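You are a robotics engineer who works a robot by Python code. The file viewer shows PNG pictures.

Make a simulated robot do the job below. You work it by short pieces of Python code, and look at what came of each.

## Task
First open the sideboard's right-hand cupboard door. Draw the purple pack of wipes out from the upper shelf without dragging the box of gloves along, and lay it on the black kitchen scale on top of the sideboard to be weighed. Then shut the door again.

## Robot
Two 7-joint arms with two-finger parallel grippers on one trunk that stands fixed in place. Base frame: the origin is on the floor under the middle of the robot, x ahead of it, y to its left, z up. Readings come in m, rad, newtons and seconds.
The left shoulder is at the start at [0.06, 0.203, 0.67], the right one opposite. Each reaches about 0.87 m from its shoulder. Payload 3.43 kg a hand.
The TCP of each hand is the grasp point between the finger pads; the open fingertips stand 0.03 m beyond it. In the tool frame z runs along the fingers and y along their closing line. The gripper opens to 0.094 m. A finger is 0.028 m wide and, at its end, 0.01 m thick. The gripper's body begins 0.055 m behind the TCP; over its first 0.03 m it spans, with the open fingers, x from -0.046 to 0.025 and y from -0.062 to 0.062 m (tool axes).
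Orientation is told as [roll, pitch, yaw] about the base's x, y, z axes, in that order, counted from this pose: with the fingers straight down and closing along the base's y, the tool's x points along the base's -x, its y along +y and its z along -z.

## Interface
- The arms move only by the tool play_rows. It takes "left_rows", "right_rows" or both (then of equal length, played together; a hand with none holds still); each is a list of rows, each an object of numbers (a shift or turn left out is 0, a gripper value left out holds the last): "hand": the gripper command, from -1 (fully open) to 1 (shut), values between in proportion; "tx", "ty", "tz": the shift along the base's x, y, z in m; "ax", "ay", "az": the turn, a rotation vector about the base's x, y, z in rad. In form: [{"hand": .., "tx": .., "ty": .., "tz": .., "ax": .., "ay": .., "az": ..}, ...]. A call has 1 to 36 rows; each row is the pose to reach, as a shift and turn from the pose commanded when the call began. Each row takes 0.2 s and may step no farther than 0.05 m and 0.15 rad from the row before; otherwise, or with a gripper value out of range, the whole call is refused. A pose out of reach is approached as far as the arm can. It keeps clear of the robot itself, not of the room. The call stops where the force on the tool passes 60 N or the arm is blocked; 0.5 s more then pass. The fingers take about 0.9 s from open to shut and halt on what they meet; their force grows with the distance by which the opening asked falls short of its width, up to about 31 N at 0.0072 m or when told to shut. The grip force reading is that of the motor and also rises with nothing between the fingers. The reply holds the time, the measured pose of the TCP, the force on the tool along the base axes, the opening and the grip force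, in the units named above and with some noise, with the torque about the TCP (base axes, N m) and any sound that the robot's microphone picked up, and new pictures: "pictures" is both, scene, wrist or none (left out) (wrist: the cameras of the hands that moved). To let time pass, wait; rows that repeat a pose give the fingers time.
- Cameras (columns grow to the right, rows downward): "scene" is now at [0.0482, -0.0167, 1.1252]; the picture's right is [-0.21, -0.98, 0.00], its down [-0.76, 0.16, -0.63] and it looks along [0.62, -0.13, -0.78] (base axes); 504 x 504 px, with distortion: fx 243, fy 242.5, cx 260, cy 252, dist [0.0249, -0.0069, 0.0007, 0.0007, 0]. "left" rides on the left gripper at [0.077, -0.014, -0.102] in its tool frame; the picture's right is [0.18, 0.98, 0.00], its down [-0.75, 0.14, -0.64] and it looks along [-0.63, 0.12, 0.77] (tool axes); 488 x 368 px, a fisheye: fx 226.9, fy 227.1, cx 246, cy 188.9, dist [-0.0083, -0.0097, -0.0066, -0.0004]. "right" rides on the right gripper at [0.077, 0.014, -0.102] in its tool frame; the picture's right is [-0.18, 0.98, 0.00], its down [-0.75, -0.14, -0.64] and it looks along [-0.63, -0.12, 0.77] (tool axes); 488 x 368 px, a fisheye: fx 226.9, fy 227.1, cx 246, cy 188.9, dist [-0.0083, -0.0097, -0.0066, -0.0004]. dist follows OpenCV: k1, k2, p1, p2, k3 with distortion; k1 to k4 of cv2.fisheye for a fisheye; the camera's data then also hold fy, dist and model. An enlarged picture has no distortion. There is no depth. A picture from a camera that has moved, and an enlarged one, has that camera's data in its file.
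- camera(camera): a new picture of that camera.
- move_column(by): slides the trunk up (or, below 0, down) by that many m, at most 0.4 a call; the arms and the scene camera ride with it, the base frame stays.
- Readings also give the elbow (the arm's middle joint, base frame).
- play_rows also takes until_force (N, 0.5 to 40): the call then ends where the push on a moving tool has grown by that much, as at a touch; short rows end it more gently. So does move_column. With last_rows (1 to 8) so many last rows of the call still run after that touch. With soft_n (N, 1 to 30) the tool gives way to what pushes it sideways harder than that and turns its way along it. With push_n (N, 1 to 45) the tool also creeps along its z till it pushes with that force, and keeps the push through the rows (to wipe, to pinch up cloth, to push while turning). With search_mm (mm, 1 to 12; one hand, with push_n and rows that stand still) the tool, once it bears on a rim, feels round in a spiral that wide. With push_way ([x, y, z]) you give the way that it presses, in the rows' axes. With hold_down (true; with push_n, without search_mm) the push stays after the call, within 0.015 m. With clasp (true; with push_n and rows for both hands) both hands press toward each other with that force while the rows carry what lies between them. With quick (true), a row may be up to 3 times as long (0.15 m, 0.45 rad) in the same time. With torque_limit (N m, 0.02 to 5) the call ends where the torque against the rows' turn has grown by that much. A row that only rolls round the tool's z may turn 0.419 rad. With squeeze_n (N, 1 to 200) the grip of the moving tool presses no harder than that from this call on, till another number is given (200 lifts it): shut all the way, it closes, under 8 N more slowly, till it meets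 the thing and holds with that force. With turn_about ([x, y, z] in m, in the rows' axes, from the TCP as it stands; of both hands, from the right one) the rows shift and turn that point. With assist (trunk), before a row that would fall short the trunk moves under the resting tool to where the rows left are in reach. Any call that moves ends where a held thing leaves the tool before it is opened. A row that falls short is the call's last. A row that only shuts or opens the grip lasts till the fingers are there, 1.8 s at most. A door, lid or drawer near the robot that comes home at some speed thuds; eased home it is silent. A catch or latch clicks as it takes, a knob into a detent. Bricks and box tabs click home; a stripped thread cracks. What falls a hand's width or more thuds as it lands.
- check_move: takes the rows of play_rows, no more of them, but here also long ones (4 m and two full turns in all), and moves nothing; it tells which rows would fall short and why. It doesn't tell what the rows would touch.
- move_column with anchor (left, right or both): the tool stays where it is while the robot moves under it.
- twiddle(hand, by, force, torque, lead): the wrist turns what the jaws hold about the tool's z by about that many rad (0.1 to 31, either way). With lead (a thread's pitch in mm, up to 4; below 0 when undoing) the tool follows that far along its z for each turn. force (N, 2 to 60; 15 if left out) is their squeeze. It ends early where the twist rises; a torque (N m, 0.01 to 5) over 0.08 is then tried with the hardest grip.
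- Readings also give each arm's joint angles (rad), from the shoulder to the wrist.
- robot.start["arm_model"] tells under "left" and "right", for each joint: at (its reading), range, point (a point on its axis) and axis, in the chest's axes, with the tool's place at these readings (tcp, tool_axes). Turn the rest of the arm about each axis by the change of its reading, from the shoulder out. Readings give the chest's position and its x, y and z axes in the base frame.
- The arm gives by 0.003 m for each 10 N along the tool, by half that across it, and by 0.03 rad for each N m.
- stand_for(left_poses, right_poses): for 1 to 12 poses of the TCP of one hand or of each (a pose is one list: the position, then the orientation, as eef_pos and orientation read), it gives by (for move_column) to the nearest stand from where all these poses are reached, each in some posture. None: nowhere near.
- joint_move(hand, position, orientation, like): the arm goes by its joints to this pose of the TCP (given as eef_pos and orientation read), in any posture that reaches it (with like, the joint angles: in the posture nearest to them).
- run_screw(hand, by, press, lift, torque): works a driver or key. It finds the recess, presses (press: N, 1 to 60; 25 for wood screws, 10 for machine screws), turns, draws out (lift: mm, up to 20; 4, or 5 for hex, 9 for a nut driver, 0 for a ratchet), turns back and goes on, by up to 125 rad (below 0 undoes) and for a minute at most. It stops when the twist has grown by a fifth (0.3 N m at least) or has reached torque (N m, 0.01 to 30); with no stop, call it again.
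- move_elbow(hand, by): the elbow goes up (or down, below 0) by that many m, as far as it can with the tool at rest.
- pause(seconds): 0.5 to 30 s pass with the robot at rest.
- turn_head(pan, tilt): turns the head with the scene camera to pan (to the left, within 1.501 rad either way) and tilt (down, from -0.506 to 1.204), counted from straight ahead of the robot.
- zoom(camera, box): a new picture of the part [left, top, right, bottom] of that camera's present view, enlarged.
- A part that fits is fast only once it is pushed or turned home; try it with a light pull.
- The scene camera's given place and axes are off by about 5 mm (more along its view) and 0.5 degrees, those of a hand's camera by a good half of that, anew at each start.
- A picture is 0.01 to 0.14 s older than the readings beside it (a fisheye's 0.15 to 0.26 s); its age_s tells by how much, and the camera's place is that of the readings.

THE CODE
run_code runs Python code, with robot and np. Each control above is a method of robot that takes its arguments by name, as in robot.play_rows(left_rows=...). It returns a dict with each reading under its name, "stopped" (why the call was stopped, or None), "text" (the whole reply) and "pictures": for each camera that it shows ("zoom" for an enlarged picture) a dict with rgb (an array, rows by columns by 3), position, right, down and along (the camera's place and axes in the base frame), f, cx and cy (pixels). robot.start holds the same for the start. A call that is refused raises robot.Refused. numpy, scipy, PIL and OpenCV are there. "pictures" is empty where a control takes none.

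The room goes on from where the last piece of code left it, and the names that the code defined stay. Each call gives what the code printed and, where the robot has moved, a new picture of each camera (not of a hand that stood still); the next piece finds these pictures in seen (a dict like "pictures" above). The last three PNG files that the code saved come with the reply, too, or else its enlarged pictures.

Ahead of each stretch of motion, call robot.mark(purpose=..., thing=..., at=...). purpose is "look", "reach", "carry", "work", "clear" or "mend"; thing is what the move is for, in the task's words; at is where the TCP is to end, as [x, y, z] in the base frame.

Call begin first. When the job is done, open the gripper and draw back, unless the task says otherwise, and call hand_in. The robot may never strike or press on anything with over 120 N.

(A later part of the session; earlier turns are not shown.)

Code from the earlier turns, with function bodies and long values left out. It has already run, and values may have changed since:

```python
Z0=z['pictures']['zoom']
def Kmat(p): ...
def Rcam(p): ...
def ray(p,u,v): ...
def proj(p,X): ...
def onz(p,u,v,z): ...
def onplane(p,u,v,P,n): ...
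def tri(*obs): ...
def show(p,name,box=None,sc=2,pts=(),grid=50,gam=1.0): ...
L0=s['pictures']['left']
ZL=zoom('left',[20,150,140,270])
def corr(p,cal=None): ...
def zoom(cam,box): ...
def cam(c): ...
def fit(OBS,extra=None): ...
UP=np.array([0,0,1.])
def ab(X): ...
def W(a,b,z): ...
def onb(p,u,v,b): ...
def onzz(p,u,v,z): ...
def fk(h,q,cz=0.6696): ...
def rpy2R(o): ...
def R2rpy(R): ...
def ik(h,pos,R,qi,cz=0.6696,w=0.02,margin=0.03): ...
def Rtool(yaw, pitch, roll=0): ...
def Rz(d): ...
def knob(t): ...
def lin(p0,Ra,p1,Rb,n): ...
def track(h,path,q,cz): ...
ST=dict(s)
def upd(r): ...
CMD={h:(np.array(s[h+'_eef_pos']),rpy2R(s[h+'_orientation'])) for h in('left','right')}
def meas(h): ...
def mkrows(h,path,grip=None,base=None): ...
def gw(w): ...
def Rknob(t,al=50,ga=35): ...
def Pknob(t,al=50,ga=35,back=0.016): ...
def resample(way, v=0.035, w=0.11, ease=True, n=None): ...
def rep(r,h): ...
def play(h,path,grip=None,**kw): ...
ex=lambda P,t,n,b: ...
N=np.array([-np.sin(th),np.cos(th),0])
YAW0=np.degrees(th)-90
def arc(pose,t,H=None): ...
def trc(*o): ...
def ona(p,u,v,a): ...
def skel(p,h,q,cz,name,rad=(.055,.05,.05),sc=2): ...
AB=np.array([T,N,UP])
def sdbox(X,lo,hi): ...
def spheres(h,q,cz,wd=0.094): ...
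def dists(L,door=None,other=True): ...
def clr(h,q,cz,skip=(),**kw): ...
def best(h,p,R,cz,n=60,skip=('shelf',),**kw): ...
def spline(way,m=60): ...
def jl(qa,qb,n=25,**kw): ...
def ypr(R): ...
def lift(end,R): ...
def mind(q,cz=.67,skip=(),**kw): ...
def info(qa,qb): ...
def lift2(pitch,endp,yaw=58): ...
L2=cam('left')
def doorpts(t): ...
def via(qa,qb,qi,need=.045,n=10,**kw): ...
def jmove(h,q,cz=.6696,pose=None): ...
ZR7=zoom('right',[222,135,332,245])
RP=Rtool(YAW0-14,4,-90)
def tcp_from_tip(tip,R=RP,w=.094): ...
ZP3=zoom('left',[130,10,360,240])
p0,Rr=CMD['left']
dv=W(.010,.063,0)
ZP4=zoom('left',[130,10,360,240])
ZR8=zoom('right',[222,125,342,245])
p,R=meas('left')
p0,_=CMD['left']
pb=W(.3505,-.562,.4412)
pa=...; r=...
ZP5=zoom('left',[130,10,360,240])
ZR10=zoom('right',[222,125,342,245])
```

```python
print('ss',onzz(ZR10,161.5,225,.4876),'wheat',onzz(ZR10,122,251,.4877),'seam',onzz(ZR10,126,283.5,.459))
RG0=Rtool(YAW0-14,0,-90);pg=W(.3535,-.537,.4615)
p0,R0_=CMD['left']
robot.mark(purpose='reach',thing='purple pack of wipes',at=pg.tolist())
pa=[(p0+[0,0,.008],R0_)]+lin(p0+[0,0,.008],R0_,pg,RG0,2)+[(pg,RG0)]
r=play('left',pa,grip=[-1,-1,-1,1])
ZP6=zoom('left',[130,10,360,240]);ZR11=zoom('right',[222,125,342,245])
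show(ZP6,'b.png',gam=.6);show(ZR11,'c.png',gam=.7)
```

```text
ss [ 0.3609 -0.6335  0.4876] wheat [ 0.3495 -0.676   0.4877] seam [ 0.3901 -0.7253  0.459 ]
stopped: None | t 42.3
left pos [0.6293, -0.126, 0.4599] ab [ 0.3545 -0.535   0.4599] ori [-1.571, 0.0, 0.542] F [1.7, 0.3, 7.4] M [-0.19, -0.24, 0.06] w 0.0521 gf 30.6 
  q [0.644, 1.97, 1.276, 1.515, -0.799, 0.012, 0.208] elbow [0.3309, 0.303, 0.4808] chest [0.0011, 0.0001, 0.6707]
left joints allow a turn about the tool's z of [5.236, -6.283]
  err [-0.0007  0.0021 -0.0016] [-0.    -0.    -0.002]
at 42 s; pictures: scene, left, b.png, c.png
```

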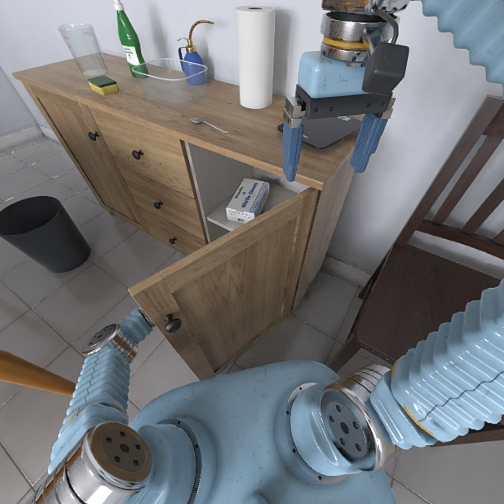

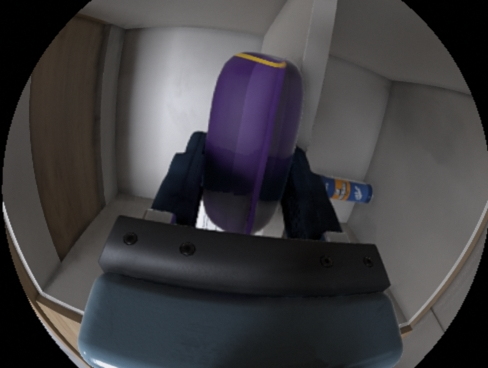

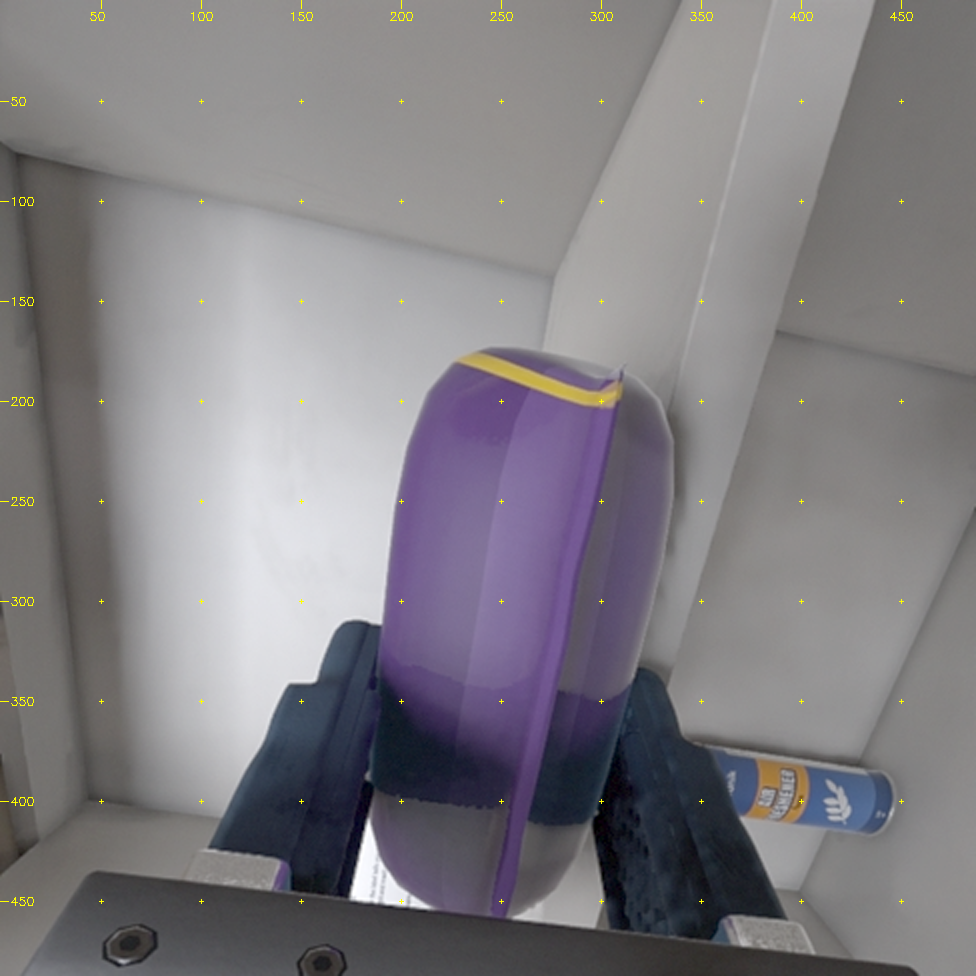

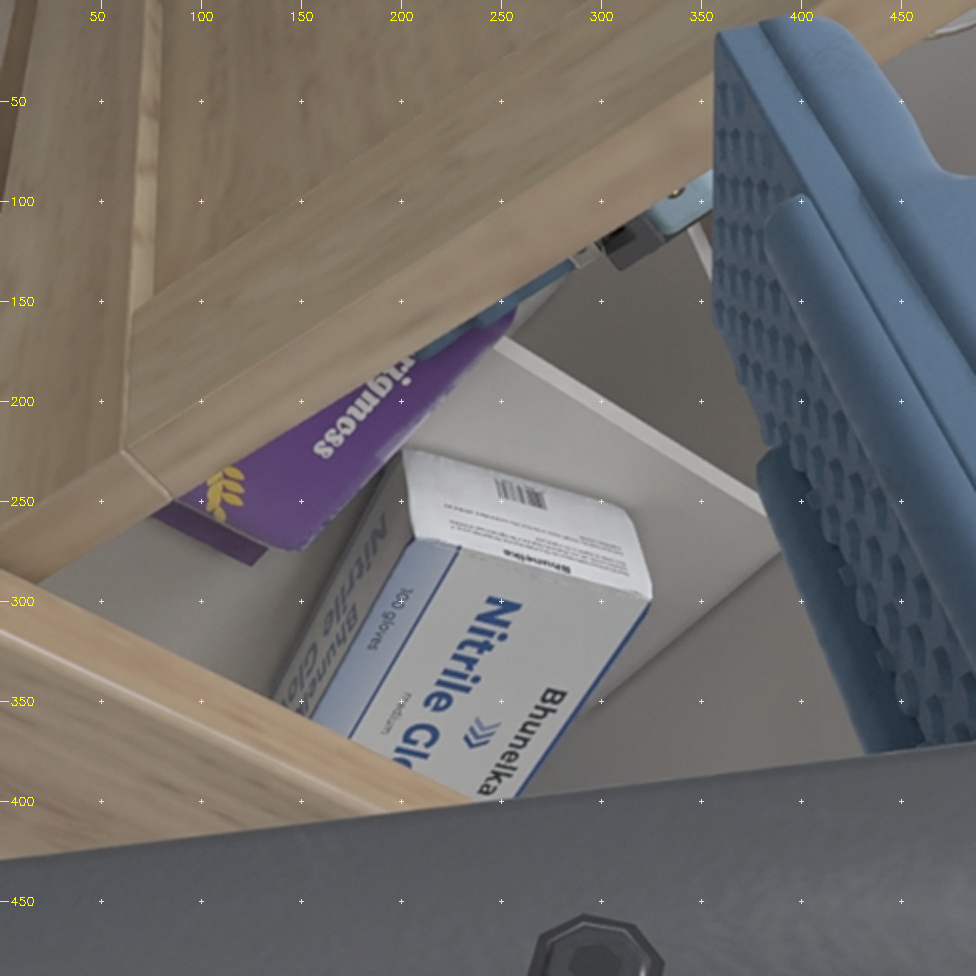

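```python
pm,Rm=meas('left')
PK=np.array([Rm.T@(W(.338+da,-.616+db,.4605)-pm) for da in(-.035,0,.035) for db in(-.078,-.04,0,.04,.07)])
PKC=Rm.T@(W(.338,-.616,.4605)-pm);PKAX=Rm.T@(-N);print(PKC,PKAX)
_sph=spheres;HOLD=True
def spheres(h,q,cz,wd=0.06):
    L=_sph(h,q,cz,wd)
    if HOLD and h=='left':
        tp,R,_,_=fk(h,q,cz);L=np.r_[L,np.c_[PK@R.T+tp,np.full(len(PK),.03),np.full(len(PK),5)]]
    return L
qn=np.array(ST['left_joint angles'])
def Hd(a,b,z,dy=-14,p=0): return W(a,b,z),Rtool(YAW0+dy,p,-90)
way=[CMD['left'],Hd(.357,-.525,.485),Hd(.385,-.43,.55),Hd(.435,-.33,.66),Hd(.45,-.305,.78),Hd(.445,-.32,.885),Hd(.38,-.47,.92,-17,2),Hd(.297,-.615,.89,-20,5)]
pa=resample(spline(way),v=.035);o=track('left',pa,qn,.67)
for (q,e),(p,R) in zip(o,pa): print(ab(p).round(3),q.round(2),'%.4f'%e,clr('left',q,.67),ab(fk('left',q)[2][3]).round(2))
for cz in(.67,.694):
  for dy in(-14,-20,-26):
    o2=best('left',*Hd(.297,-.625,.86,dy,6),cz,40,skip=('top','side'))
    print(cz,dy,[(c,q.round(2).tolist(),ab(fk('left',q,cz)[2][3]).round(2)) for c,q in o2[:2]])
```

```text
[-0.0038 -0.0006  0.0825] [-0.2436  0.0002  0.9699]
[ 0.355 -0.532  0.472] [ 0.64  1.93  1.25  1.54 -0.78 -0.02  0.23] 0.0000 (0.007, 'shelf', 5) [ 0.46 -0.02  0.49]
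[ 0.358 -0.521  0.491] [ 0.66  1.85  1.22  1.62 -0.74 -0.07  0.26] 0.0000 (0.026, 'shelf', 5) [ 0.47 -0.01  0.51]
[ 0.365 -0.496  0.513] [ 0.7   1.74  1.18  1.73 -0.69 -0.12  0.3 ] 0.0000 (0.043, 'door', 3) [0.49 0.01 0.54]
[ 0.373 -0.468  0.53 ] [ 0.76  1.66  1.17  1.83 -0.66 -0.14  0.31] 0.0000 (0.042, 'door', 3) [0.51 0.04 0.56]
[ 0.382 -0.439  0.545] [ 0.83  1.6   1.17  1.93 -0.64 -0.14  0.33] 0.0000 (0.041, 'door', 3) [0.52 0.07 0.57]
[ 0.392 -0.412  0.562] [ 0.9   1.53  1.19  2.   -0.62 -0.13  0.34] 0.0000 (0.029, 'table', 1) [0.52 0.1  0.59]
[ 0.404 -0.387  0.582] [ 0.97  1.47  1.23  2.06 -0.6  -0.1   0.36] 0.0000 (0.024, 'table', 1) [0.52 0.12 0.6 ]
[ 0.415 -0.364  0.605] [ 1.03  1.41  1.28  2.11 -0.57 -0.06  0.39] 0.0000 (0.022, 'table', 1) [0.52 0.15 0.62]
[ 0.426 -0.346  0.631] [ 1.08  1.35  1.34  2.14 -0.54 -0.02  0.42] 0.0000 (0.022, 'table', 1) [0.52 0.17 0.64]
[ 0.435 -0.33   0.66 ] [ 1.13  1.29  1.41  2.16 -0.5   0.02  0.46] 0.0000 (0.023, 'table', 1) [0.52 0.19 0.66]
[ 0.442 -0.319  0.691] [ 1.16  1.22  1.48  2.16 -0.46  0.05  0.5 ] 0.0000 (0.026, 'table', 1) [0.52 0.2  0.68]
[ 0.446 -0.311  0.724] [ 1.17  1.16  1.55  2.15 -0.41  0.09  0.55] 0.0000 (0.029, 'table', 1) [0.51 0.21 0.7 ]
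[ 0.449 -0.307  0.757] [ 1.18  1.09  1.61  2.13 -0.37  0.12  0.59] 0.0000 (0.033, 'top', 5) [0.51 0.21 0.73]
[ 0.45  -0.304  0.791] [ 1.18  1.03  1.67  2.1  -0.33  0.15  0.64] 0.0000 (0.033, 'top', 5) [0.5  0.21 0.75]
[ 0.451 -0.304  0.825] [ 1.17  0.97  1.72  2.05 -0.29  0.19  0.68] 0.0000 (0.038, 'top', 5) [0.5  0.21 0.77]
[ 0.449 -0.309  0.858] [ 1.15  0.9   1.75  1.99 -0.26  0.22  0.72] 0.0000 (0.053, 'top', 5) [0.49 0.2  0.8 ]
[ 0.444 -0.323  0.888] [ 1.09  0.84  1.75  1.92 -0.23  0.23  0.76] 0.0000 (0.069, 'top', 5) [0.49 0.19 0.82]
[ 0.434 -0.348  0.909] [ 0.98  0.79  1.69  1.85 -0.22  0.24  0.79] 0.0000 (0.079, 'top', 5) [0.48 0.16 0.84]
[ 0.421 -0.378  0.918] [ 0.85  0.76  1.61  1.77 -0.21  0.23  0.81] 0.0000 (0.085, 'top', 5) [0.48 0.13 0.85]
[ 0.408 -0.409  0.922] [ 0.71  0.75  1.51  1.71 -0.22  0.22  0.83] 0.0000 (0.088, 'top', 5) [0.47 0.1  0.86]
[ 0.394 -0.44   0.922] [ 0.58  0.76  1.41  1.64 -0.23  0.21  0.84] 0.0000 (0.087, 'top', 5) [0.47 0.07 0.87]
[ 0.38 -0.47  0.92] [ 0.45  0.77  1.32  1.57 -0.24  0.2   0.85] 0.0000 (0.079, 'top', 4) [0.46 0.04 0.87]
[ 0.365 -0.5    0.916] [ 0.32  0.8   1.23  1.49 -0.25  0.2   0.86] 0.0000 (0.066, 'top', 4) [0.45 0.01 0.87]
[ 0.348 -0.53   0.911] [ 0.2   0.84  1.15  1.41 -0.26  0.2   0.87] 0.0000 (0.06, 'top', 4) [ 0.44 -0.02  0.87]
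[ 0.332 -0.559  0.905] [ 0.09  0.88  1.08  1.32 -0.27  0.21  0.88] 0.0001 (0.043, 'top', 3) [ 0.43 -0.05  0.87]
[ 0.314 -0.587  0.898] [-0.01  0.94  1.03  1.22 -0.29  0.23  0.89] 0.0001 (0.027, 'top', 3) [ 0.41 -0.08  0.86]
[ 0.303 -0.606  0.893] [-0.08  0.98  0.99  1.14 -0.3   0.25  0.89] 0.0000 (0.02, 'door', 0) [ 0.4  -0.1   0.85]
[ 0.297 -0.615  0.89 ] [-0.11  1.    0.98  1.1  -0.3   0.26  0.89] 0.0000 (0.011, 'door', 0) [ 0.39 -0.11  0.85]
0.67 -14 [((0.061, 'rhand', 1), [-0.95, 0.93, -0.74, 1.18, -1.2, -0.7, 2.91], array([ 0.22, -0.14,  0.92])), ((0.056, 'rhand', 1), [-0.98, 0.96, -0.8, 1.18, -1.17, -0.73, 2.93], array([ 0.21, -0.14,  0.92]))]
0.67 -20 [((0.059, 'door', 0), [-0.9, 0.97, -0.75, 1.1, -1.26, -0.83, 2.97], array([ 0.23, -0.15,  0.91])), ((0.059, 'door', 0), [-0.9, 0.97, -0.75, 1.1, -1.26, -0.83, 2.97], array([ 0.23, -0.15,  0.91]))]
0.67 -26 [((0.049, 'door', 0), [-0.9, 1.06, -0.92, 1.0, 1.96, 1.03, -0.08], array([ 0.22, -0.17,  0.89])), ((0.04, 'door', 0), [-0.79, 0.97, -0.61, 1.0, 1.74, 0.89, -0.13], array([ 0.26, -0.15,  0.9 ]))]
0.694 -14 [((0.059, 'rhand', 1), [-0.94, 0.94, -0.72, 1.23, 2.01, 0.71, -0.33], array([ 0.22, -0.14,  0.94])), ((0.057, 'rhand', 1), [-0.96, 0.96, -0.75, 1.23, -1.11, -0.73, 2.82], array([ 0.21, -0.14,  0.94]))]
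0.694 -20 [((0.066, 'door', 0), [-0.83, 0.94, -0.6, 1.16, -1.28, -0.77, 2.85], array([ 0.24, -0.14,  0.93])), ((0.062, 'door', 0), [-0.78, 0.91, -0.47, 1.16, 1.79, 0.71, -0.31], array([ 0.26, -0.14,  0.93]))]
0.694 -26 [((0.06, 'rhand', 1), [-0.92, 1.1, -0.97, 1.06, 2.04, 1.06, -0.14], array([ 0.22, -0.17,  0.9 ])), ((0.06, 'door', 0), [-0.88, 1.06, -0.85, 1.06, -1.18, -1.01, 2.97], array([ 0.23, -0.17,  0.91]))]
at 42 s; pictures: none, as the robot has not moved
```

```python
print('table corner',trc((L0,424,186),(L2,336,109)))
robot.mark(purpose='carry',thing='purple pack of wipes',at=W(.297,-.62,.86).tolist())
r=play('left',resample([CMD['left'],Hd(.358,-.521,.491)],v=.02),grip=1)
ZP7=zoom('left',[130,10,360,240]);ZR12=zoom('right',[222,125,342,245])
show(ZP7,'b.png',gam=.6);show(ZR12,'c.png',gam=.7)
```

```text
table corner (array([0.5946, 0.0667, 0.7879]), [0.0004, 0.0004])
stopped: None | t 43.6
left pos [0.6193, -0.1119, 0.4858] ab [ 0.3574 -0.518   0.4858] ori [-1.553, -0.003, 0.539] F [-1.1, -0.7, -4.1] M [0.31, 0.2, 0.0] w 0.0521 gf 30.0 
  q [0.654, 1.819, 1.196, 1.63, -0.721, -0.079, 0.265] elbow [0.3443, 0.3292, 0.5201] chest [0.0017, -0.0002, 0.6697]
left joints allow a turn about the tool's z of [5.76, -4.887]
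  err [-0.0026  0.0017 -0.0052] [ 0.017  0.007 -0.005]
at 44 s; pictures: scene, left, b.png, c.png
```

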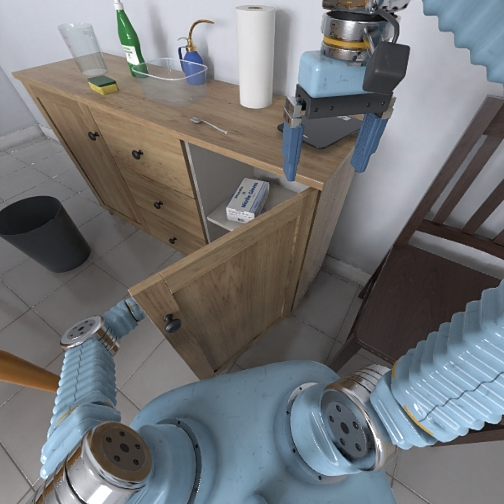

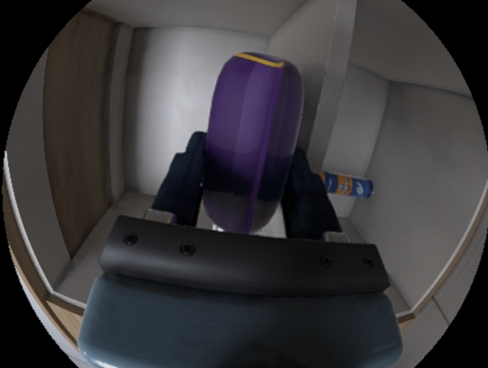

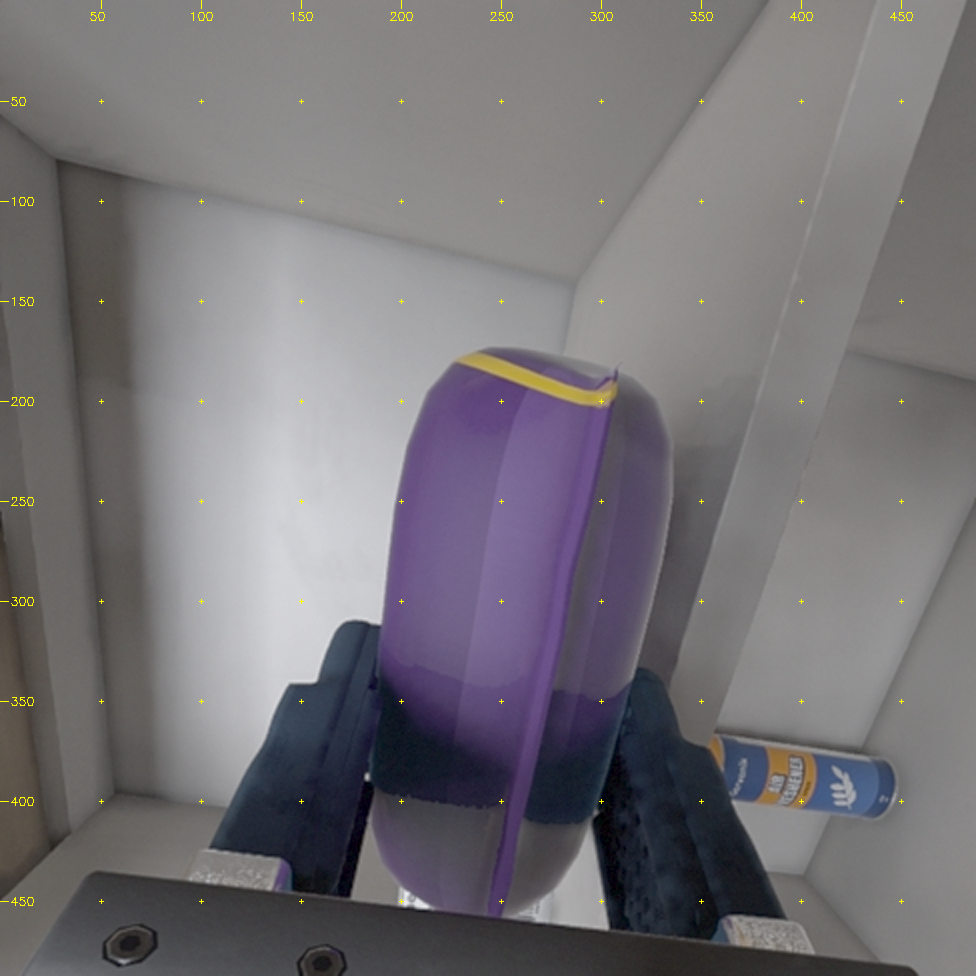

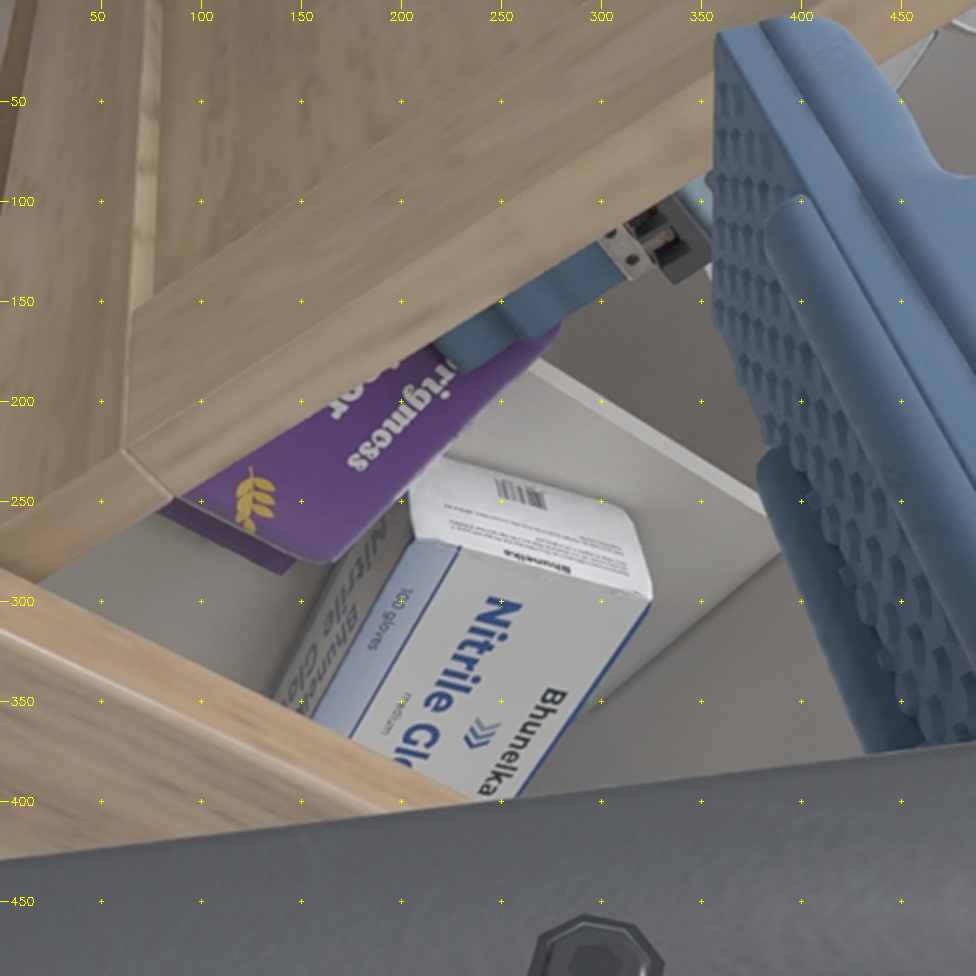

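```python
show(L0,'a.png',box=[390,120,488,310],sc=5,grid=10);show(L2,'b.png',box=[295,30,460,170],sc=6,grid=10)
```

```text
at 44 s; pictures: a.png, b.png
```

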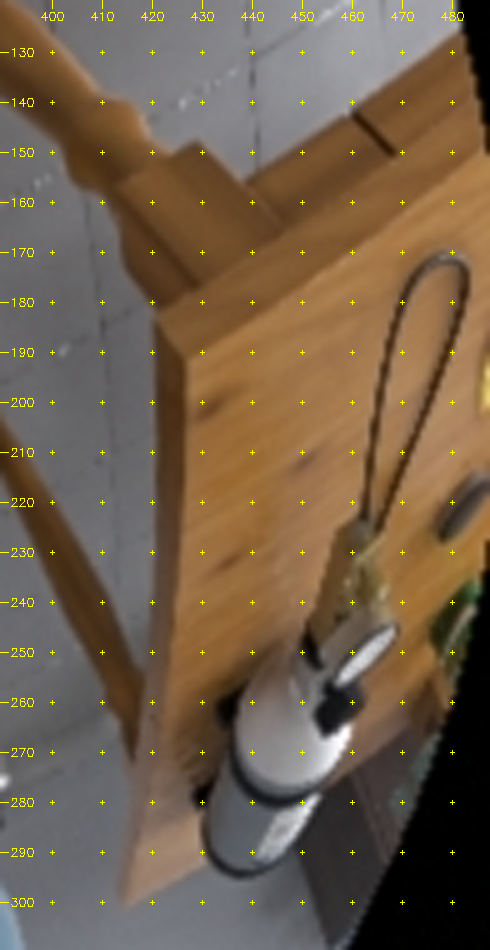

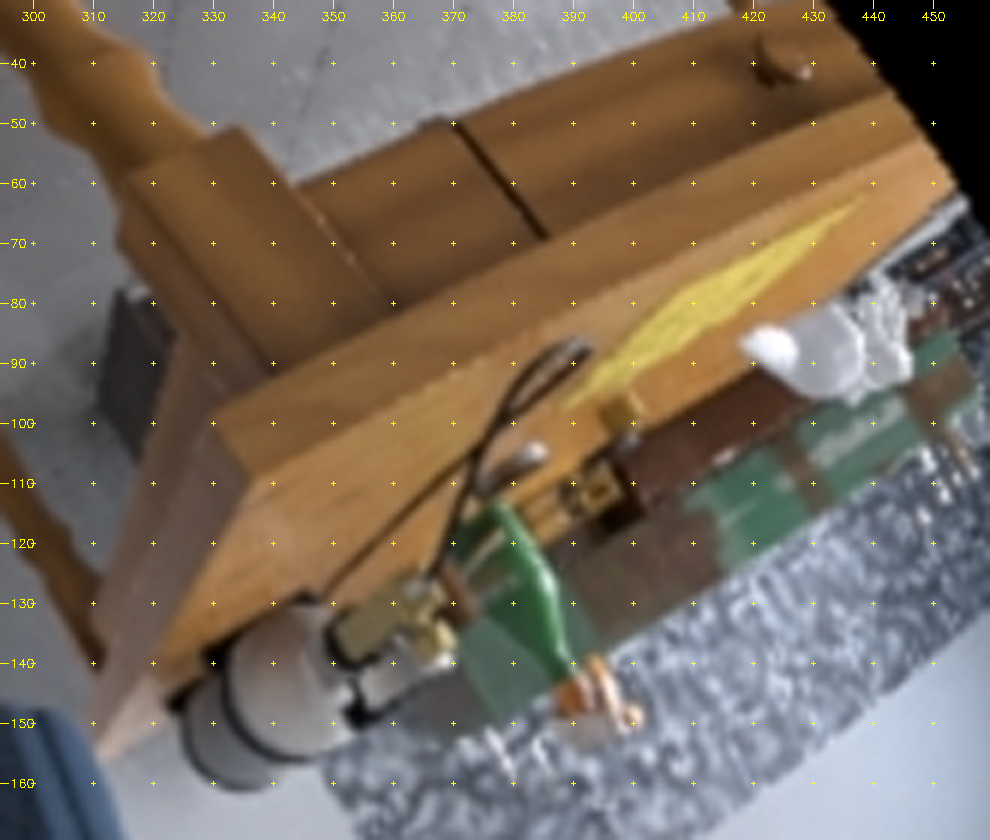

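```python
print(trc((L0,427,191.5),(L2,336.5,109.5)),trc((L0,420.5,182),(L2,329.5,99.5)),trc((L0,412.5,156.5),(L2,316,58.5)),trc((L0,468.5,151),(L2,385.5,69.5)))
TC=trc((L0,427,191.5),(L2,336.5,109.5))[0]
_d=dists
def dists(L,**kw):
    o=_d(L,**kw);X=L[:,:3]@AB.T
    o['table']=np.minimum(sdbox(X,[TC[0],TC[1],TC[2]-.035],[1.7,1.3,TC[2]]),sdbox(X,[TC[0]+.03,TC[1]+.03,0],[1.7,1.3,TC[2]+.12]))-L[:,3]
    o['box']=sdbox((X-[.418,-.64,0])@Rz(15),[0,-.235,.433],[.12,0,.50])-L[:,3]
    return o
qn=np.array(ST['left_joint angles'])
way=[CMD['left'],Hd(.382,-.445,.555),Hd(.42,-.35,.66),Hd(.435,-.318,.78),Hd(.43,-.335,.875),Hd(.41,-.39,.91)]
pa=resample(spline(way),v=.033);o=track('left',pa,qn,.67)
for (q,e),(p,R) in zip(o,pa):
    d=dists(spheres('left',q,.67));print(ab(p).round(3),q.round(2),{k:round(float(d[k].min()),3) for k in('door','top','table','box')},ab(fk('left',q)[2][3]).round(2))
qe=o[-1][0]
HP=Hd(.297,-.622,.895,-22,5)
for qi in([-0.5,.85,0.1,1.1,0.5,.4,.9],[-0.35,.87,0.5,1.1,0.3,.3,.9],[-0.65,.88,-0.2,1.1,1.3,.5,.2]):
    q,e=ik('left',*HP,np.array(qi),.67);print(q.round(2),e.round(4),ab(fk('left',q)[2][3]).round(2),clr('left',q,.67,('top',)),info(qe,q),[ypr(fk('left',qe+(q-qe)*u)[1]).tolist() for u in(.25,.5,.75)])
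```

```text
(array([0.6242, 0.0775, 0.7837]), [0.0003, 0.0003]) (array([0.6168, 0.075 , 0.7578]), [0.0009, 0.0009]) (array([0.6695, 0.1319, 0.6289]), [0.0008, 0.0008]) (array([0.6254, 0.2582, 0.7526]), [0.0034, 0.0034])
[ 0.36  -0.513  0.498] [ 0.67  1.81  1.2   1.65 -0.72 -0.08  0.27] {'door': 0.044, 'top': 0.216, 'table': 0.146, 'box': 0.009} [ 0.48 -0.    0.52]
[ 0.365 -0.497  0.511] [ 0.7   1.75  1.18  1.72 -0.69 -0.11  0.28] {'door': 0.044, 'top': 0.21, 'table': 0.131, 'box': 0.009} [0.49 0.01 0.53]
[ 0.373 -0.473  0.531] [ 0.75  1.67  1.17  1.82 -0.65 -0.14  0.31] {'door': 0.043, 'top': 0.198, 'table': 0.106, 'box': 0.012} [0.51 0.03 0.56]
[ 0.38  -0.45   0.551] [ 0.8   1.59  1.17  1.9  -0.62 -0.15  0.33] {'door': 0.043, 'top': 0.184, 'table': 0.084, 'box': 0.033} [0.52 0.06 0.58]
[ 0.389 -0.426  0.571] [ 0.85  1.51  1.19  1.98 -0.59 -0.15  0.35] {'door': 0.044, 'top': 0.173, 'table': 0.065, 'box': 0.061} [0.52 0.08 0.6 ]
[ 0.397 -0.404  0.592] [ 0.91  1.45  1.22  2.04 -0.56 -0.13  0.37] {'door': 0.045, 'top': 0.152, 'table': 0.051, 'box': 0.089} [0.53 0.1  0.61]
[ 0.406 -0.383  0.615] [ 0.96  1.38  1.26  2.09 -0.53 -0.11  0.4 ] {'door': 0.047, 'top': 0.13, 'table': 0.043, 'box': 0.118} [0.53 0.13 0.63]
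[ 0.414 -0.363  0.639] [ 1.01  1.32  1.32  2.13 -0.5  -0.08  0.43] {'door': 0.049, 'top': 0.106, 'table': 0.043, 'box': 0.147} [0.53 0.15 0.65]
[ 0.421 -0.347  0.665] [ 1.06  1.26  1.38  2.16 -0.47 -0.05  0.46] {'door': 0.051, 'top': 0.081, 'table': 0.044, 'box': 0.177} [0.53 0.17 0.67]
[ 0.427 -0.335  0.694] [ 1.09  1.19  1.45  2.17 -0.43 -0.02  0.5 ] {'door': 0.052, 'top': 0.057, 'table': 0.034, 'box': 0.207} [0.52 0.18 0.69]
[ 0.431 -0.326  0.725] [ 1.12  1.13  1.51  2.16 -0.39  0.02  0.54] {'door': 0.053, 'top': 0.035, 'table': 0.026, 'box': 0.236} [0.52 0.19 0.72]
[ 0.434 -0.32   0.756] [ 1.13  1.07  1.57  2.15 -0.34  0.05  0.58] {'door': 0.054, 'top': 0.021, 'table': 0.027, 'box': 0.265} [0.51 0.2  0.74]
[ 0.435 -0.318  0.788] [ 1.14  1.01  1.63  2.12 -0.3   0.09  0.62] {'door': 0.059, 'top': 0.02, 'table': 0.033, 'box': 0.294} [0.51 0.2  0.76]
[ 0.436 -0.318  0.82 ] [ 1.13  0.95  1.68  2.08 -0.27  0.12  0.66] {'door': 0.074, 'top': 0.024, 'table': 0.042, 'box': 0.323} [0.5  0.2  0.78]
[ 0.434 -0.323  0.851] [ 1.1   0.88  1.71  2.02 -0.23  0.15  0.7 ] {'door': 0.095, 'top': 0.038, 'table': 0.055, 'box': 0.35} [0.49 0.19 0.8 ]
[ 0.429 -0.338  0.879] [ 1.04  0.82  1.7   1.95 -0.21  0.16  0.74] {'door': 0.116, 'top': 0.054, 'table': 0.071, 'box': 0.371} [0.49 0.18 0.83]
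[ 0.42  -0.363  0.897] [ 0.93  0.78  1.64  1.88 -0.19  0.15  0.77] {'door': 0.131, 'top': 0.067, 'table': 0.087, 'box': 0.382} [0.48 0.15 0.84]
[ 0.413 -0.381  0.906] [ 0.85  0.75  1.59  1.84 -0.19  0.14  0.78] {'door': 0.138, 'top': 0.075, 'table': 0.095, 'box': 0.387} [0.48 0.13 0.85]
[ 0.41 -0.39  0.91] [ 0.81  0.75  1.56  1.81 -0.18  0.14  0.79] {'door': 0.141, 'top': 0.08, 'table': 0.097, 'box': 0.389} [0.48 0.12 0.86]
[-0.27  0.92  0.61  1.    0.52  0.37  0.31] 0.0 [ 0.36 -0.12  0.88] (0.014, 'door', 0) ((0.009, 'top', 3, np.float64(0.79)), 'dev', np.float64(0.048), 'len', np.float64(0.28), [[0.57, 0.02, 0.91], [0.61, -0.03, 0.89], [0.65, -0.09, 0.88], [0.66, -0.16, 0.88], [0.65, -0.23, 0.89]]) [[-60.9, 2.1, -94.9], [-62.9, 4.2, -96.8], [-64.8, 5.4, -95.2]]
[-0.21  0.97  0.78  1.    0.2   0.34  0.51] 0.0001 [ 0.37 -0.12  0.86] (0.009, 'door', 0) ((0.009, 'door', 0, np.float64(1.0)), 'dev', np.float64(0.04), 'len', np.float64(0.28), [[0.57, 0.02, 0.91], [0.61, -0.03, 0.9], [0.64, -0.09, 0.9], [0.66, -0.15, 0.89], [0.65, -0.23, 0.89]]) [[-60.7, 0.7, -93.6], [-62.7, 2.2, -95.1], [-64.7, 3.9, -94.0]]
[-0.59  0.86 -0.09  1.    1.34  0.59 -0.06] 0.0001 [ 0.3  -0.12  0.91] (0.036, 'door', 0) ((-0.043, 'top', 5, np.float64(0.5)), 'dev', np.float64(0.117), 'len', np.float64(0.37), [[0.57, 0.02, 0.91], [0.62, -0.05, 0.84], [0.65, -0.1, 0.79], [0.67, -0.16, 0.81], [0.65, -0.23, 0.89]]) [[-63.4, 8.8, -101.3], [-66.3, 13.5, -105.8], [-66.4, 12.6, -101.9]]
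at 44 s; pictures: none, as the robot has not moved
```

```python
way=[CMD['left'],Hd(.364,-.48,.54),Hd(.388,-.41,.60),Hd(.418,-.345,.675),Hd(.432,-.316,.78),Hd(.428,-.333,.875),Hd(.41,-.39,.915)]
pa=resample(spline(way),v=.031);o=track('left',pa,qn,.67)
print(len(pa),{k:round(float(min(dists(spheres('left',q,.67))[k].min() for q,e in o)),3) for k in('door','top','table','box')})
c=robot.check_move(left_rows=mkrows('left',pa))['text'];print(c)
if 'every row' in c:
    r=play('left',pa,grip=1)
```

```text
20 {'door': 0.036, 'top': 0.021, 'table': 0.026, 'box': 0.011}
every row is in reach
stopped: None | t 48.0
left pos [0.5649, 0.0196, 0.9089] ab [ 0.4123 -0.3867  0.9089] ori [-1.564, 0.0, 0.539] F [-0.4, 1.4, -5.7] M [0.31, 0.22, 0.01] w 0.0521 gf 30.3 
  q [0.82, 0.735, 1.564, 1.808, -0.126, 0.155, 0.737] elbow [0.2416, 0.4254, 0.8634] chest [0.0015, 0.0001, 0.6697]
left joints allow a turn about the tool's z of [4.712, -3.491]
  err [-0.0007  0.0039 -0.0061] [ 0.006  0.004 -0.005]
at 48 s; pictures: scene, left
```

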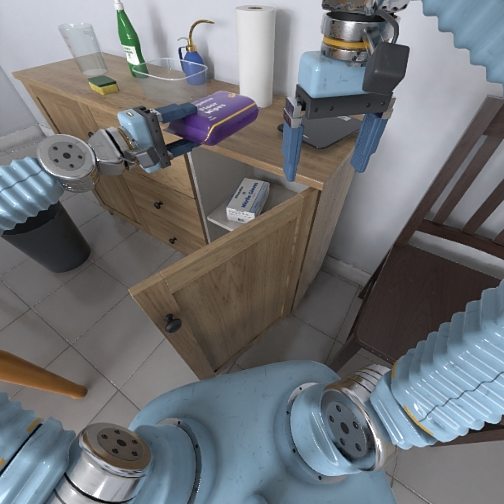

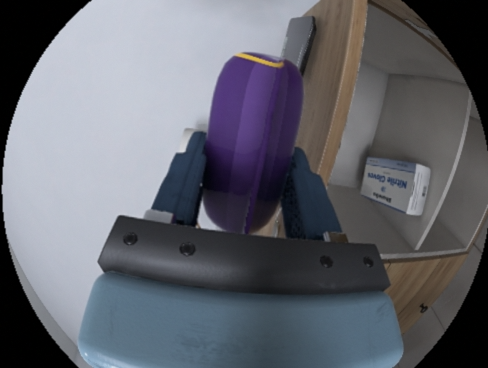

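```python
ZS1=zoom('left',[250,0,350,100]);ZS2=zoom('scene',[110,60,290,200]);ZS3=zoom('scene',[265,85,375,195])
show(ZS1,'a.png',gam=.8);show(ZS2,'b.png');show(ZS3,'c.png')
```

```text
at 48 s; pictures: a.png, b.png, c.png
```

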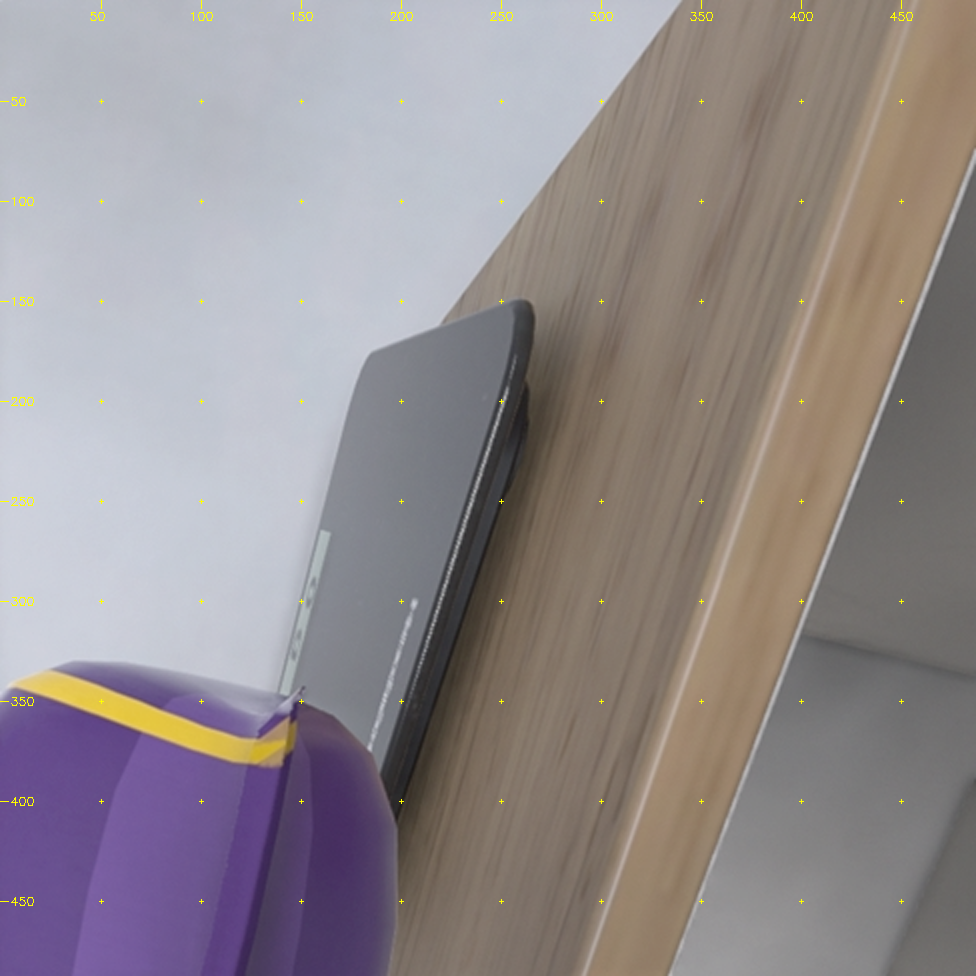

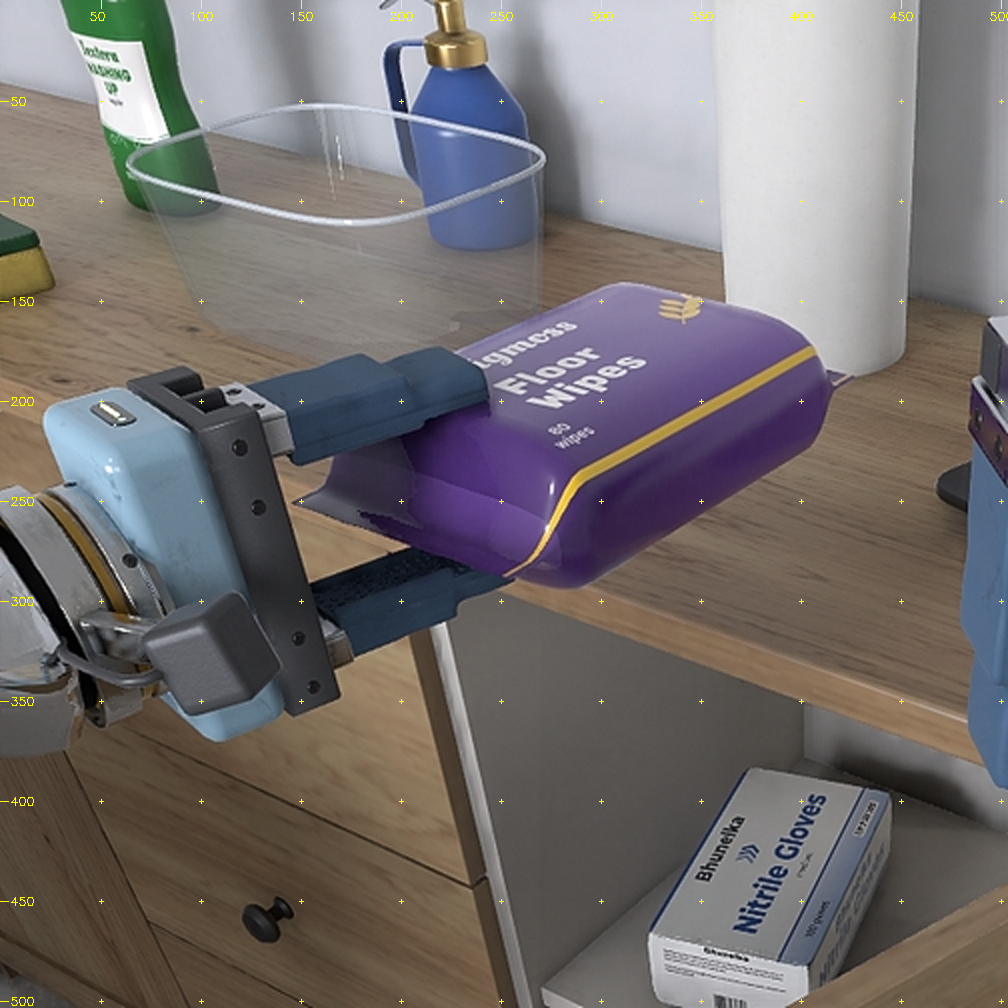

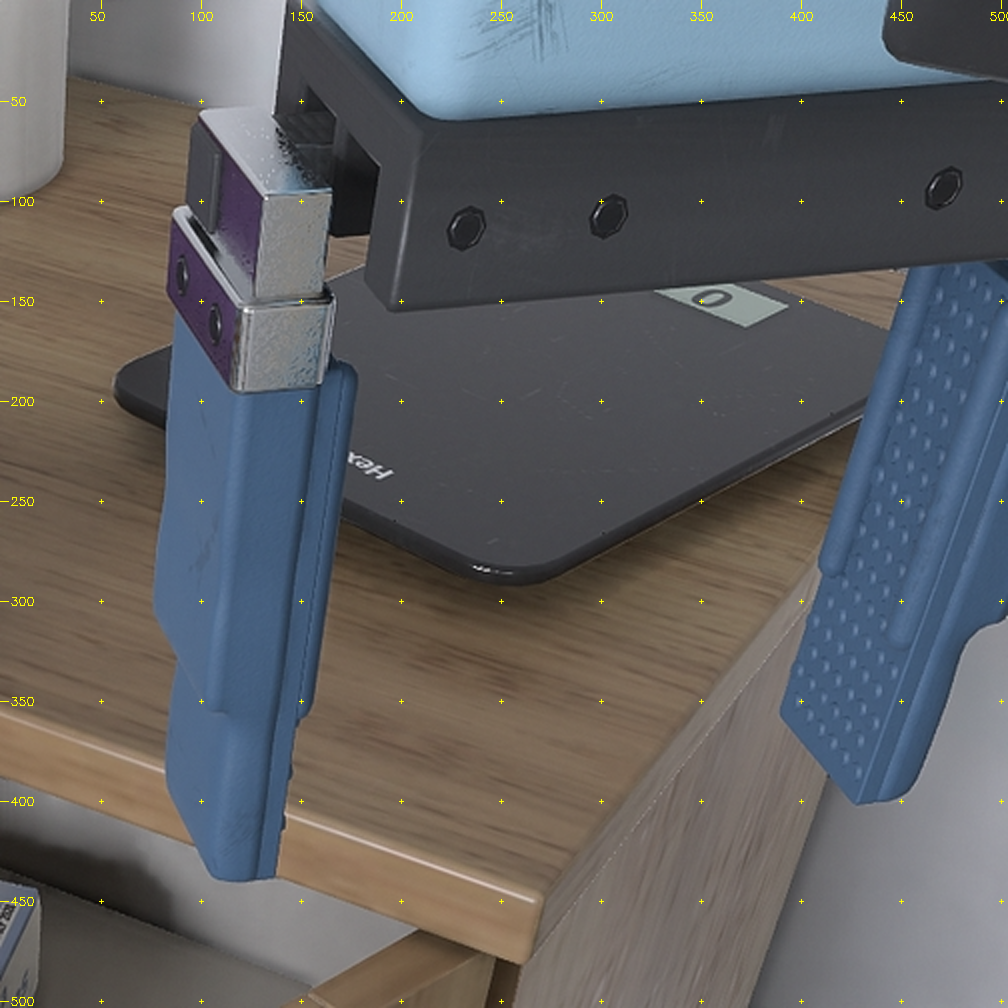

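```python
print('H',trc((ZS3,192,237),(ZS1,207,300),(ZL,293,287)),'disp',trc((ZS3,374,163),(ZS1,165,266),(ZL,185,307.5)))
print('top edge',onb(ZS1,400,170,-.529),onb(ZS1,320,390,-.529),onb(ZS1,440,208,-.527))
for z in(.819,.822):
    print(z,'ZS1',[onzz(ZS1,u,v,z).round(3)[:2].tolist() for u,v in((256,165),(248,200),(214,300),(188,378),(245,153),(190,173),(178,190))])
    print(z,'ZS3',[onzz(ZS3,u,v,z).round(3)[:2].tolist() for u,v in((232,278),(172,250),(80,202),(62,192),(285,275),(430,199),(82,173),(180,134))])
    print(z,'ZL',[onzz(ZL,u,v,z).round(3)[:2].tolist() for u,v in((265,259),(340,305),(230,252),(135,282),(135,295),(255,347),(280,348),(364,329))])
pm,Rm=meas('left')
for uv in((146,251),(257,289),(427,188)):
    X=onz(corr(ZS2),*uv,pm[2]-.001);print(ab(X),Rm.T@(X-pm))
for uv in((227,174),(243,192)):
    X=onz(corr(ZS2),*uv,pm[2]+.036);print('tip',Rm.T@(X-pm))
print('spoon',onzz(Z0,163,133,.803),onzz(Z0,95,108,.803))
```

```text
H (array([ 0.263 , -0.6685,  0.8207]), [0.0001, 0.0001, 0.0]) disp (array([ 0.2088, -0.8276,  0.8197]), [0.0007, 0.0006, 0.0013])
top edge [ 0.2474 -0.529   0.7997] [ 0.3169 -0.529   0.8016] [ 0.255  -0.527   0.7812]
0.819 ZS1 [[0.21, -0.645], [0.225, -0.643], [0.264, -0.659], [0.302, -0.673], [0.196, -0.672], [0.157, -0.812], [0.156, -0.846]]
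0.819 ZS3 [[0.225, -0.64], [0.267, -0.651], [0.341, -0.675], [0.357, -0.681], [0.201, -0.66], [0.163, -0.799], [0.36, -0.711], [0.334, -0.8]]
0.819 ZL [[0.223, -0.639], [0.313, -0.668], [0.198, -0.656], [0.157, -0.809], [0.165, -0.844], [0.298, -0.881], [0.32, -0.855], [0.36, -0.703]]
0.822 ZS1 [[0.214, -0.634], [0.228, -0.632], [0.267, -0.648], [0.304, -0.662], [0.2, -0.661], [0.163, -0.797], [0.162, -0.829]]
0.822 ZS3 [[0.223, -0.635], [0.265, -0.645], [0.338, -0.669], [0.354, -0.675], [0.199, -0.654], [0.162, -0.791], [0.357, -0.705], [0.331, -0.793]]
0.822 ZL [[0.223, -0.633], [0.312, -0.661], [0.198, -0.649], [0.158, -0.8], [0.165, -0.835], [0.297, -0.871], [0.318, -0.846], [0.358, -0.696]]
[ 0.4452 -0.3611  0.9079] [-0.0256  0.0012 -0.0329]
[ 0.3442 -0.3627  0.9079] [ 0.0719  0.001  -0.0064]
[ 0.3399 -0.5659  0.9079] [ 0.026  -0.0003  0.1915]
tip [-0.0119 -0.0362  0.0339]
tip [ 0.0216 -0.0362  0.0246]
spoon [ 0.482  -0.6031  0.803 ] [ 0.6314 -0.6126  0.803 ]
at 48 s; pictures: none, as the robot has not moved
```

```python
SA=W(-.267,-.964,0);SL=W(.964,-.267,0);ZSC=.8207
def sc(X): return np.array([X@SA-.5546,X@SL-.4514,X[2]-ZSC])
def SC(u,v,z): return (u+.5546)*SA+(v+.4514)*SL+(z+ZSC)*UP
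PKC=np.array([-.006,0,.082])
RS=Rtool(YAW0-25,4,-90)
u0=-.0075-(RS@[0,0,.03])@SA;v0=-(RS@PKC)@SL
PS=SC(u0,v0,.039);print(ab(PS),PS)
def swivel(h,q,dz,cz=.67):
    p,R,pts,ax=fk(h,q,cz);zt=pts[3][2]+dz;q=q.copy()
    for i in range(600):
        tp,_,pts,ax=fk(h,q,cz)
        if (zt-pts[3][2])*np.sign(dz)<0: break
        J=np.r_[np.cross(ax,tp-pts).T,ax.T];nv=np.linalg.svd(J)[2][-1]
        g=np.cross(ax[:3],pts[3]-pts[:3])[:,2]@nv[:3]
        q,e=ik(h,p,R,q+.02*nv*np.sign(g*dz),cz)
    return q
qn=np.array(ST['left_joint angles'])
way=[CMD['left'],Hd(.36,-.50,.912,-19,2),(PS+[0,0,.025],RS)]
pa=resample(spline(way),v=.03)
for dz in(.07,.10,.12,.135):
    q=swivel('left',qn,dz);o=track('left',pa+[(PS,RS)],q,.67);qf=o[-1][0]
    d=dists(spheres('left',qf,.67))
    print(dz,q.round(2),ab(fk('left',q)[2][3]).round(3),qf.round(2),ab(fk('left',qf)[2][3]).round(3),{k:round(float(d[k].min()),3) for k in('door','rhand','towel')})
```

```text
[ 0.3043 -0.6215  0.8597] [ 0.6552 -0.2225  0.8597]
0.07 [ 0.72  0.43  1.21  1.81  1.24  0.36 -0.41] [0.411 0.126 0.932] [-0.24  0.95  0.57  1.05  0.8   0.42  0.01] [ 0.371 -0.118  0.865] {'door': 0.009, 'rhand': 0.132, 'towel': 0.146}
0.1 [ 0.5   0.3   0.87  1.81  1.44  0.53 -0.5 ] [0.373 0.114 0.961] [-0.27  0.93  0.49  1.05  0.91  0.45 -0.05] [ 0.363 -0.118  0.872] {'door': 0.01, 'rhand': 0.132, 'towel': 0.146}
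0.12 [ 0.04  0.22  0.3   1.81  1.56  0.67 -0.52] [0.338 0.098 0.981] [-0.38  0.9   0.25  1.05  1.17  0.54 -0.15] [ 0.342 -0.121  0.886] {'door': 0.015, 'rhand': 0.132, 'towel': 0.146}
0.135 [-0.65  0.23 -0.5   1.81  1.67  0.84 -0.51] [0.3   0.074 0.996] [-0.68  0.91 -0.38  1.05  1.65  0.79 -0.22] [ 0.281 -0.138  0.902] {'door': 0.033, 'rhand': 0.112, 'towel': 0.146}
at 48 s; pictures: none, as the robot has not moved
```

```python
robot.mark(purpose='carry',thing='purple pack of wipes',at=PS.tolist())
r=upd(robot.move_elbow(hand='left',by=0.14));rep(r,'left')
qn=np.array(ST['left_joint angles'])
o=track('left',pa+[(PS,RS)],qn,.67)
dd=[round(float(dists(spheres('left',q,.67))['door'].min()),3) for q,e in o];print(dd,o[-1][0])
c=robot.check_move(left_rows=mkrows('left',pa+[(PS,RS)]))['text'];print(c)
if min(dd)>.025 and 'every row' in c and np.linalg.norm(meas('left')[0]-CMD['left'][0])<.01:
    r=play('left',pa,grip=1)
    ZS4=zoom('left',[200,20,400,220]);ZS5=zoom('scene',[220,70,370,200])
    show(ZS4,'a.png',gam=.7);show(ZS5,'b.png')
```

```text
stopped: None | t 50.5
left pos [0.5645, 0.0194, 0.9088] ab [ 0.4118 -0.3865  0.9088] ori [-1.565, 0.0, 0.542] F [-0.8, 0.5, -4.3] M [0.31, 0.21, -0.03] w 0.0522 gf 29.7 
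  q [0.209, 0.234, 0.508, 1.81, 1.531, 0.63, -0.524] elbow [0.1716, 0.3207, 0.979] chest [0.0013, -0.0001, 0.6698]
left hand out of reach, approached as far as the arm can row 1
[0.146, 0.147, 0.143, 0.128, 0.113, 0.097, 0.078, 0.059, 0.039, 0.023, 0.016, 0.013] [-0.3319  0.912   0.3576  1.0464  1.0636  0.4963 -0.1136]
every row is in reach
at 50 s; pictures: scene
```

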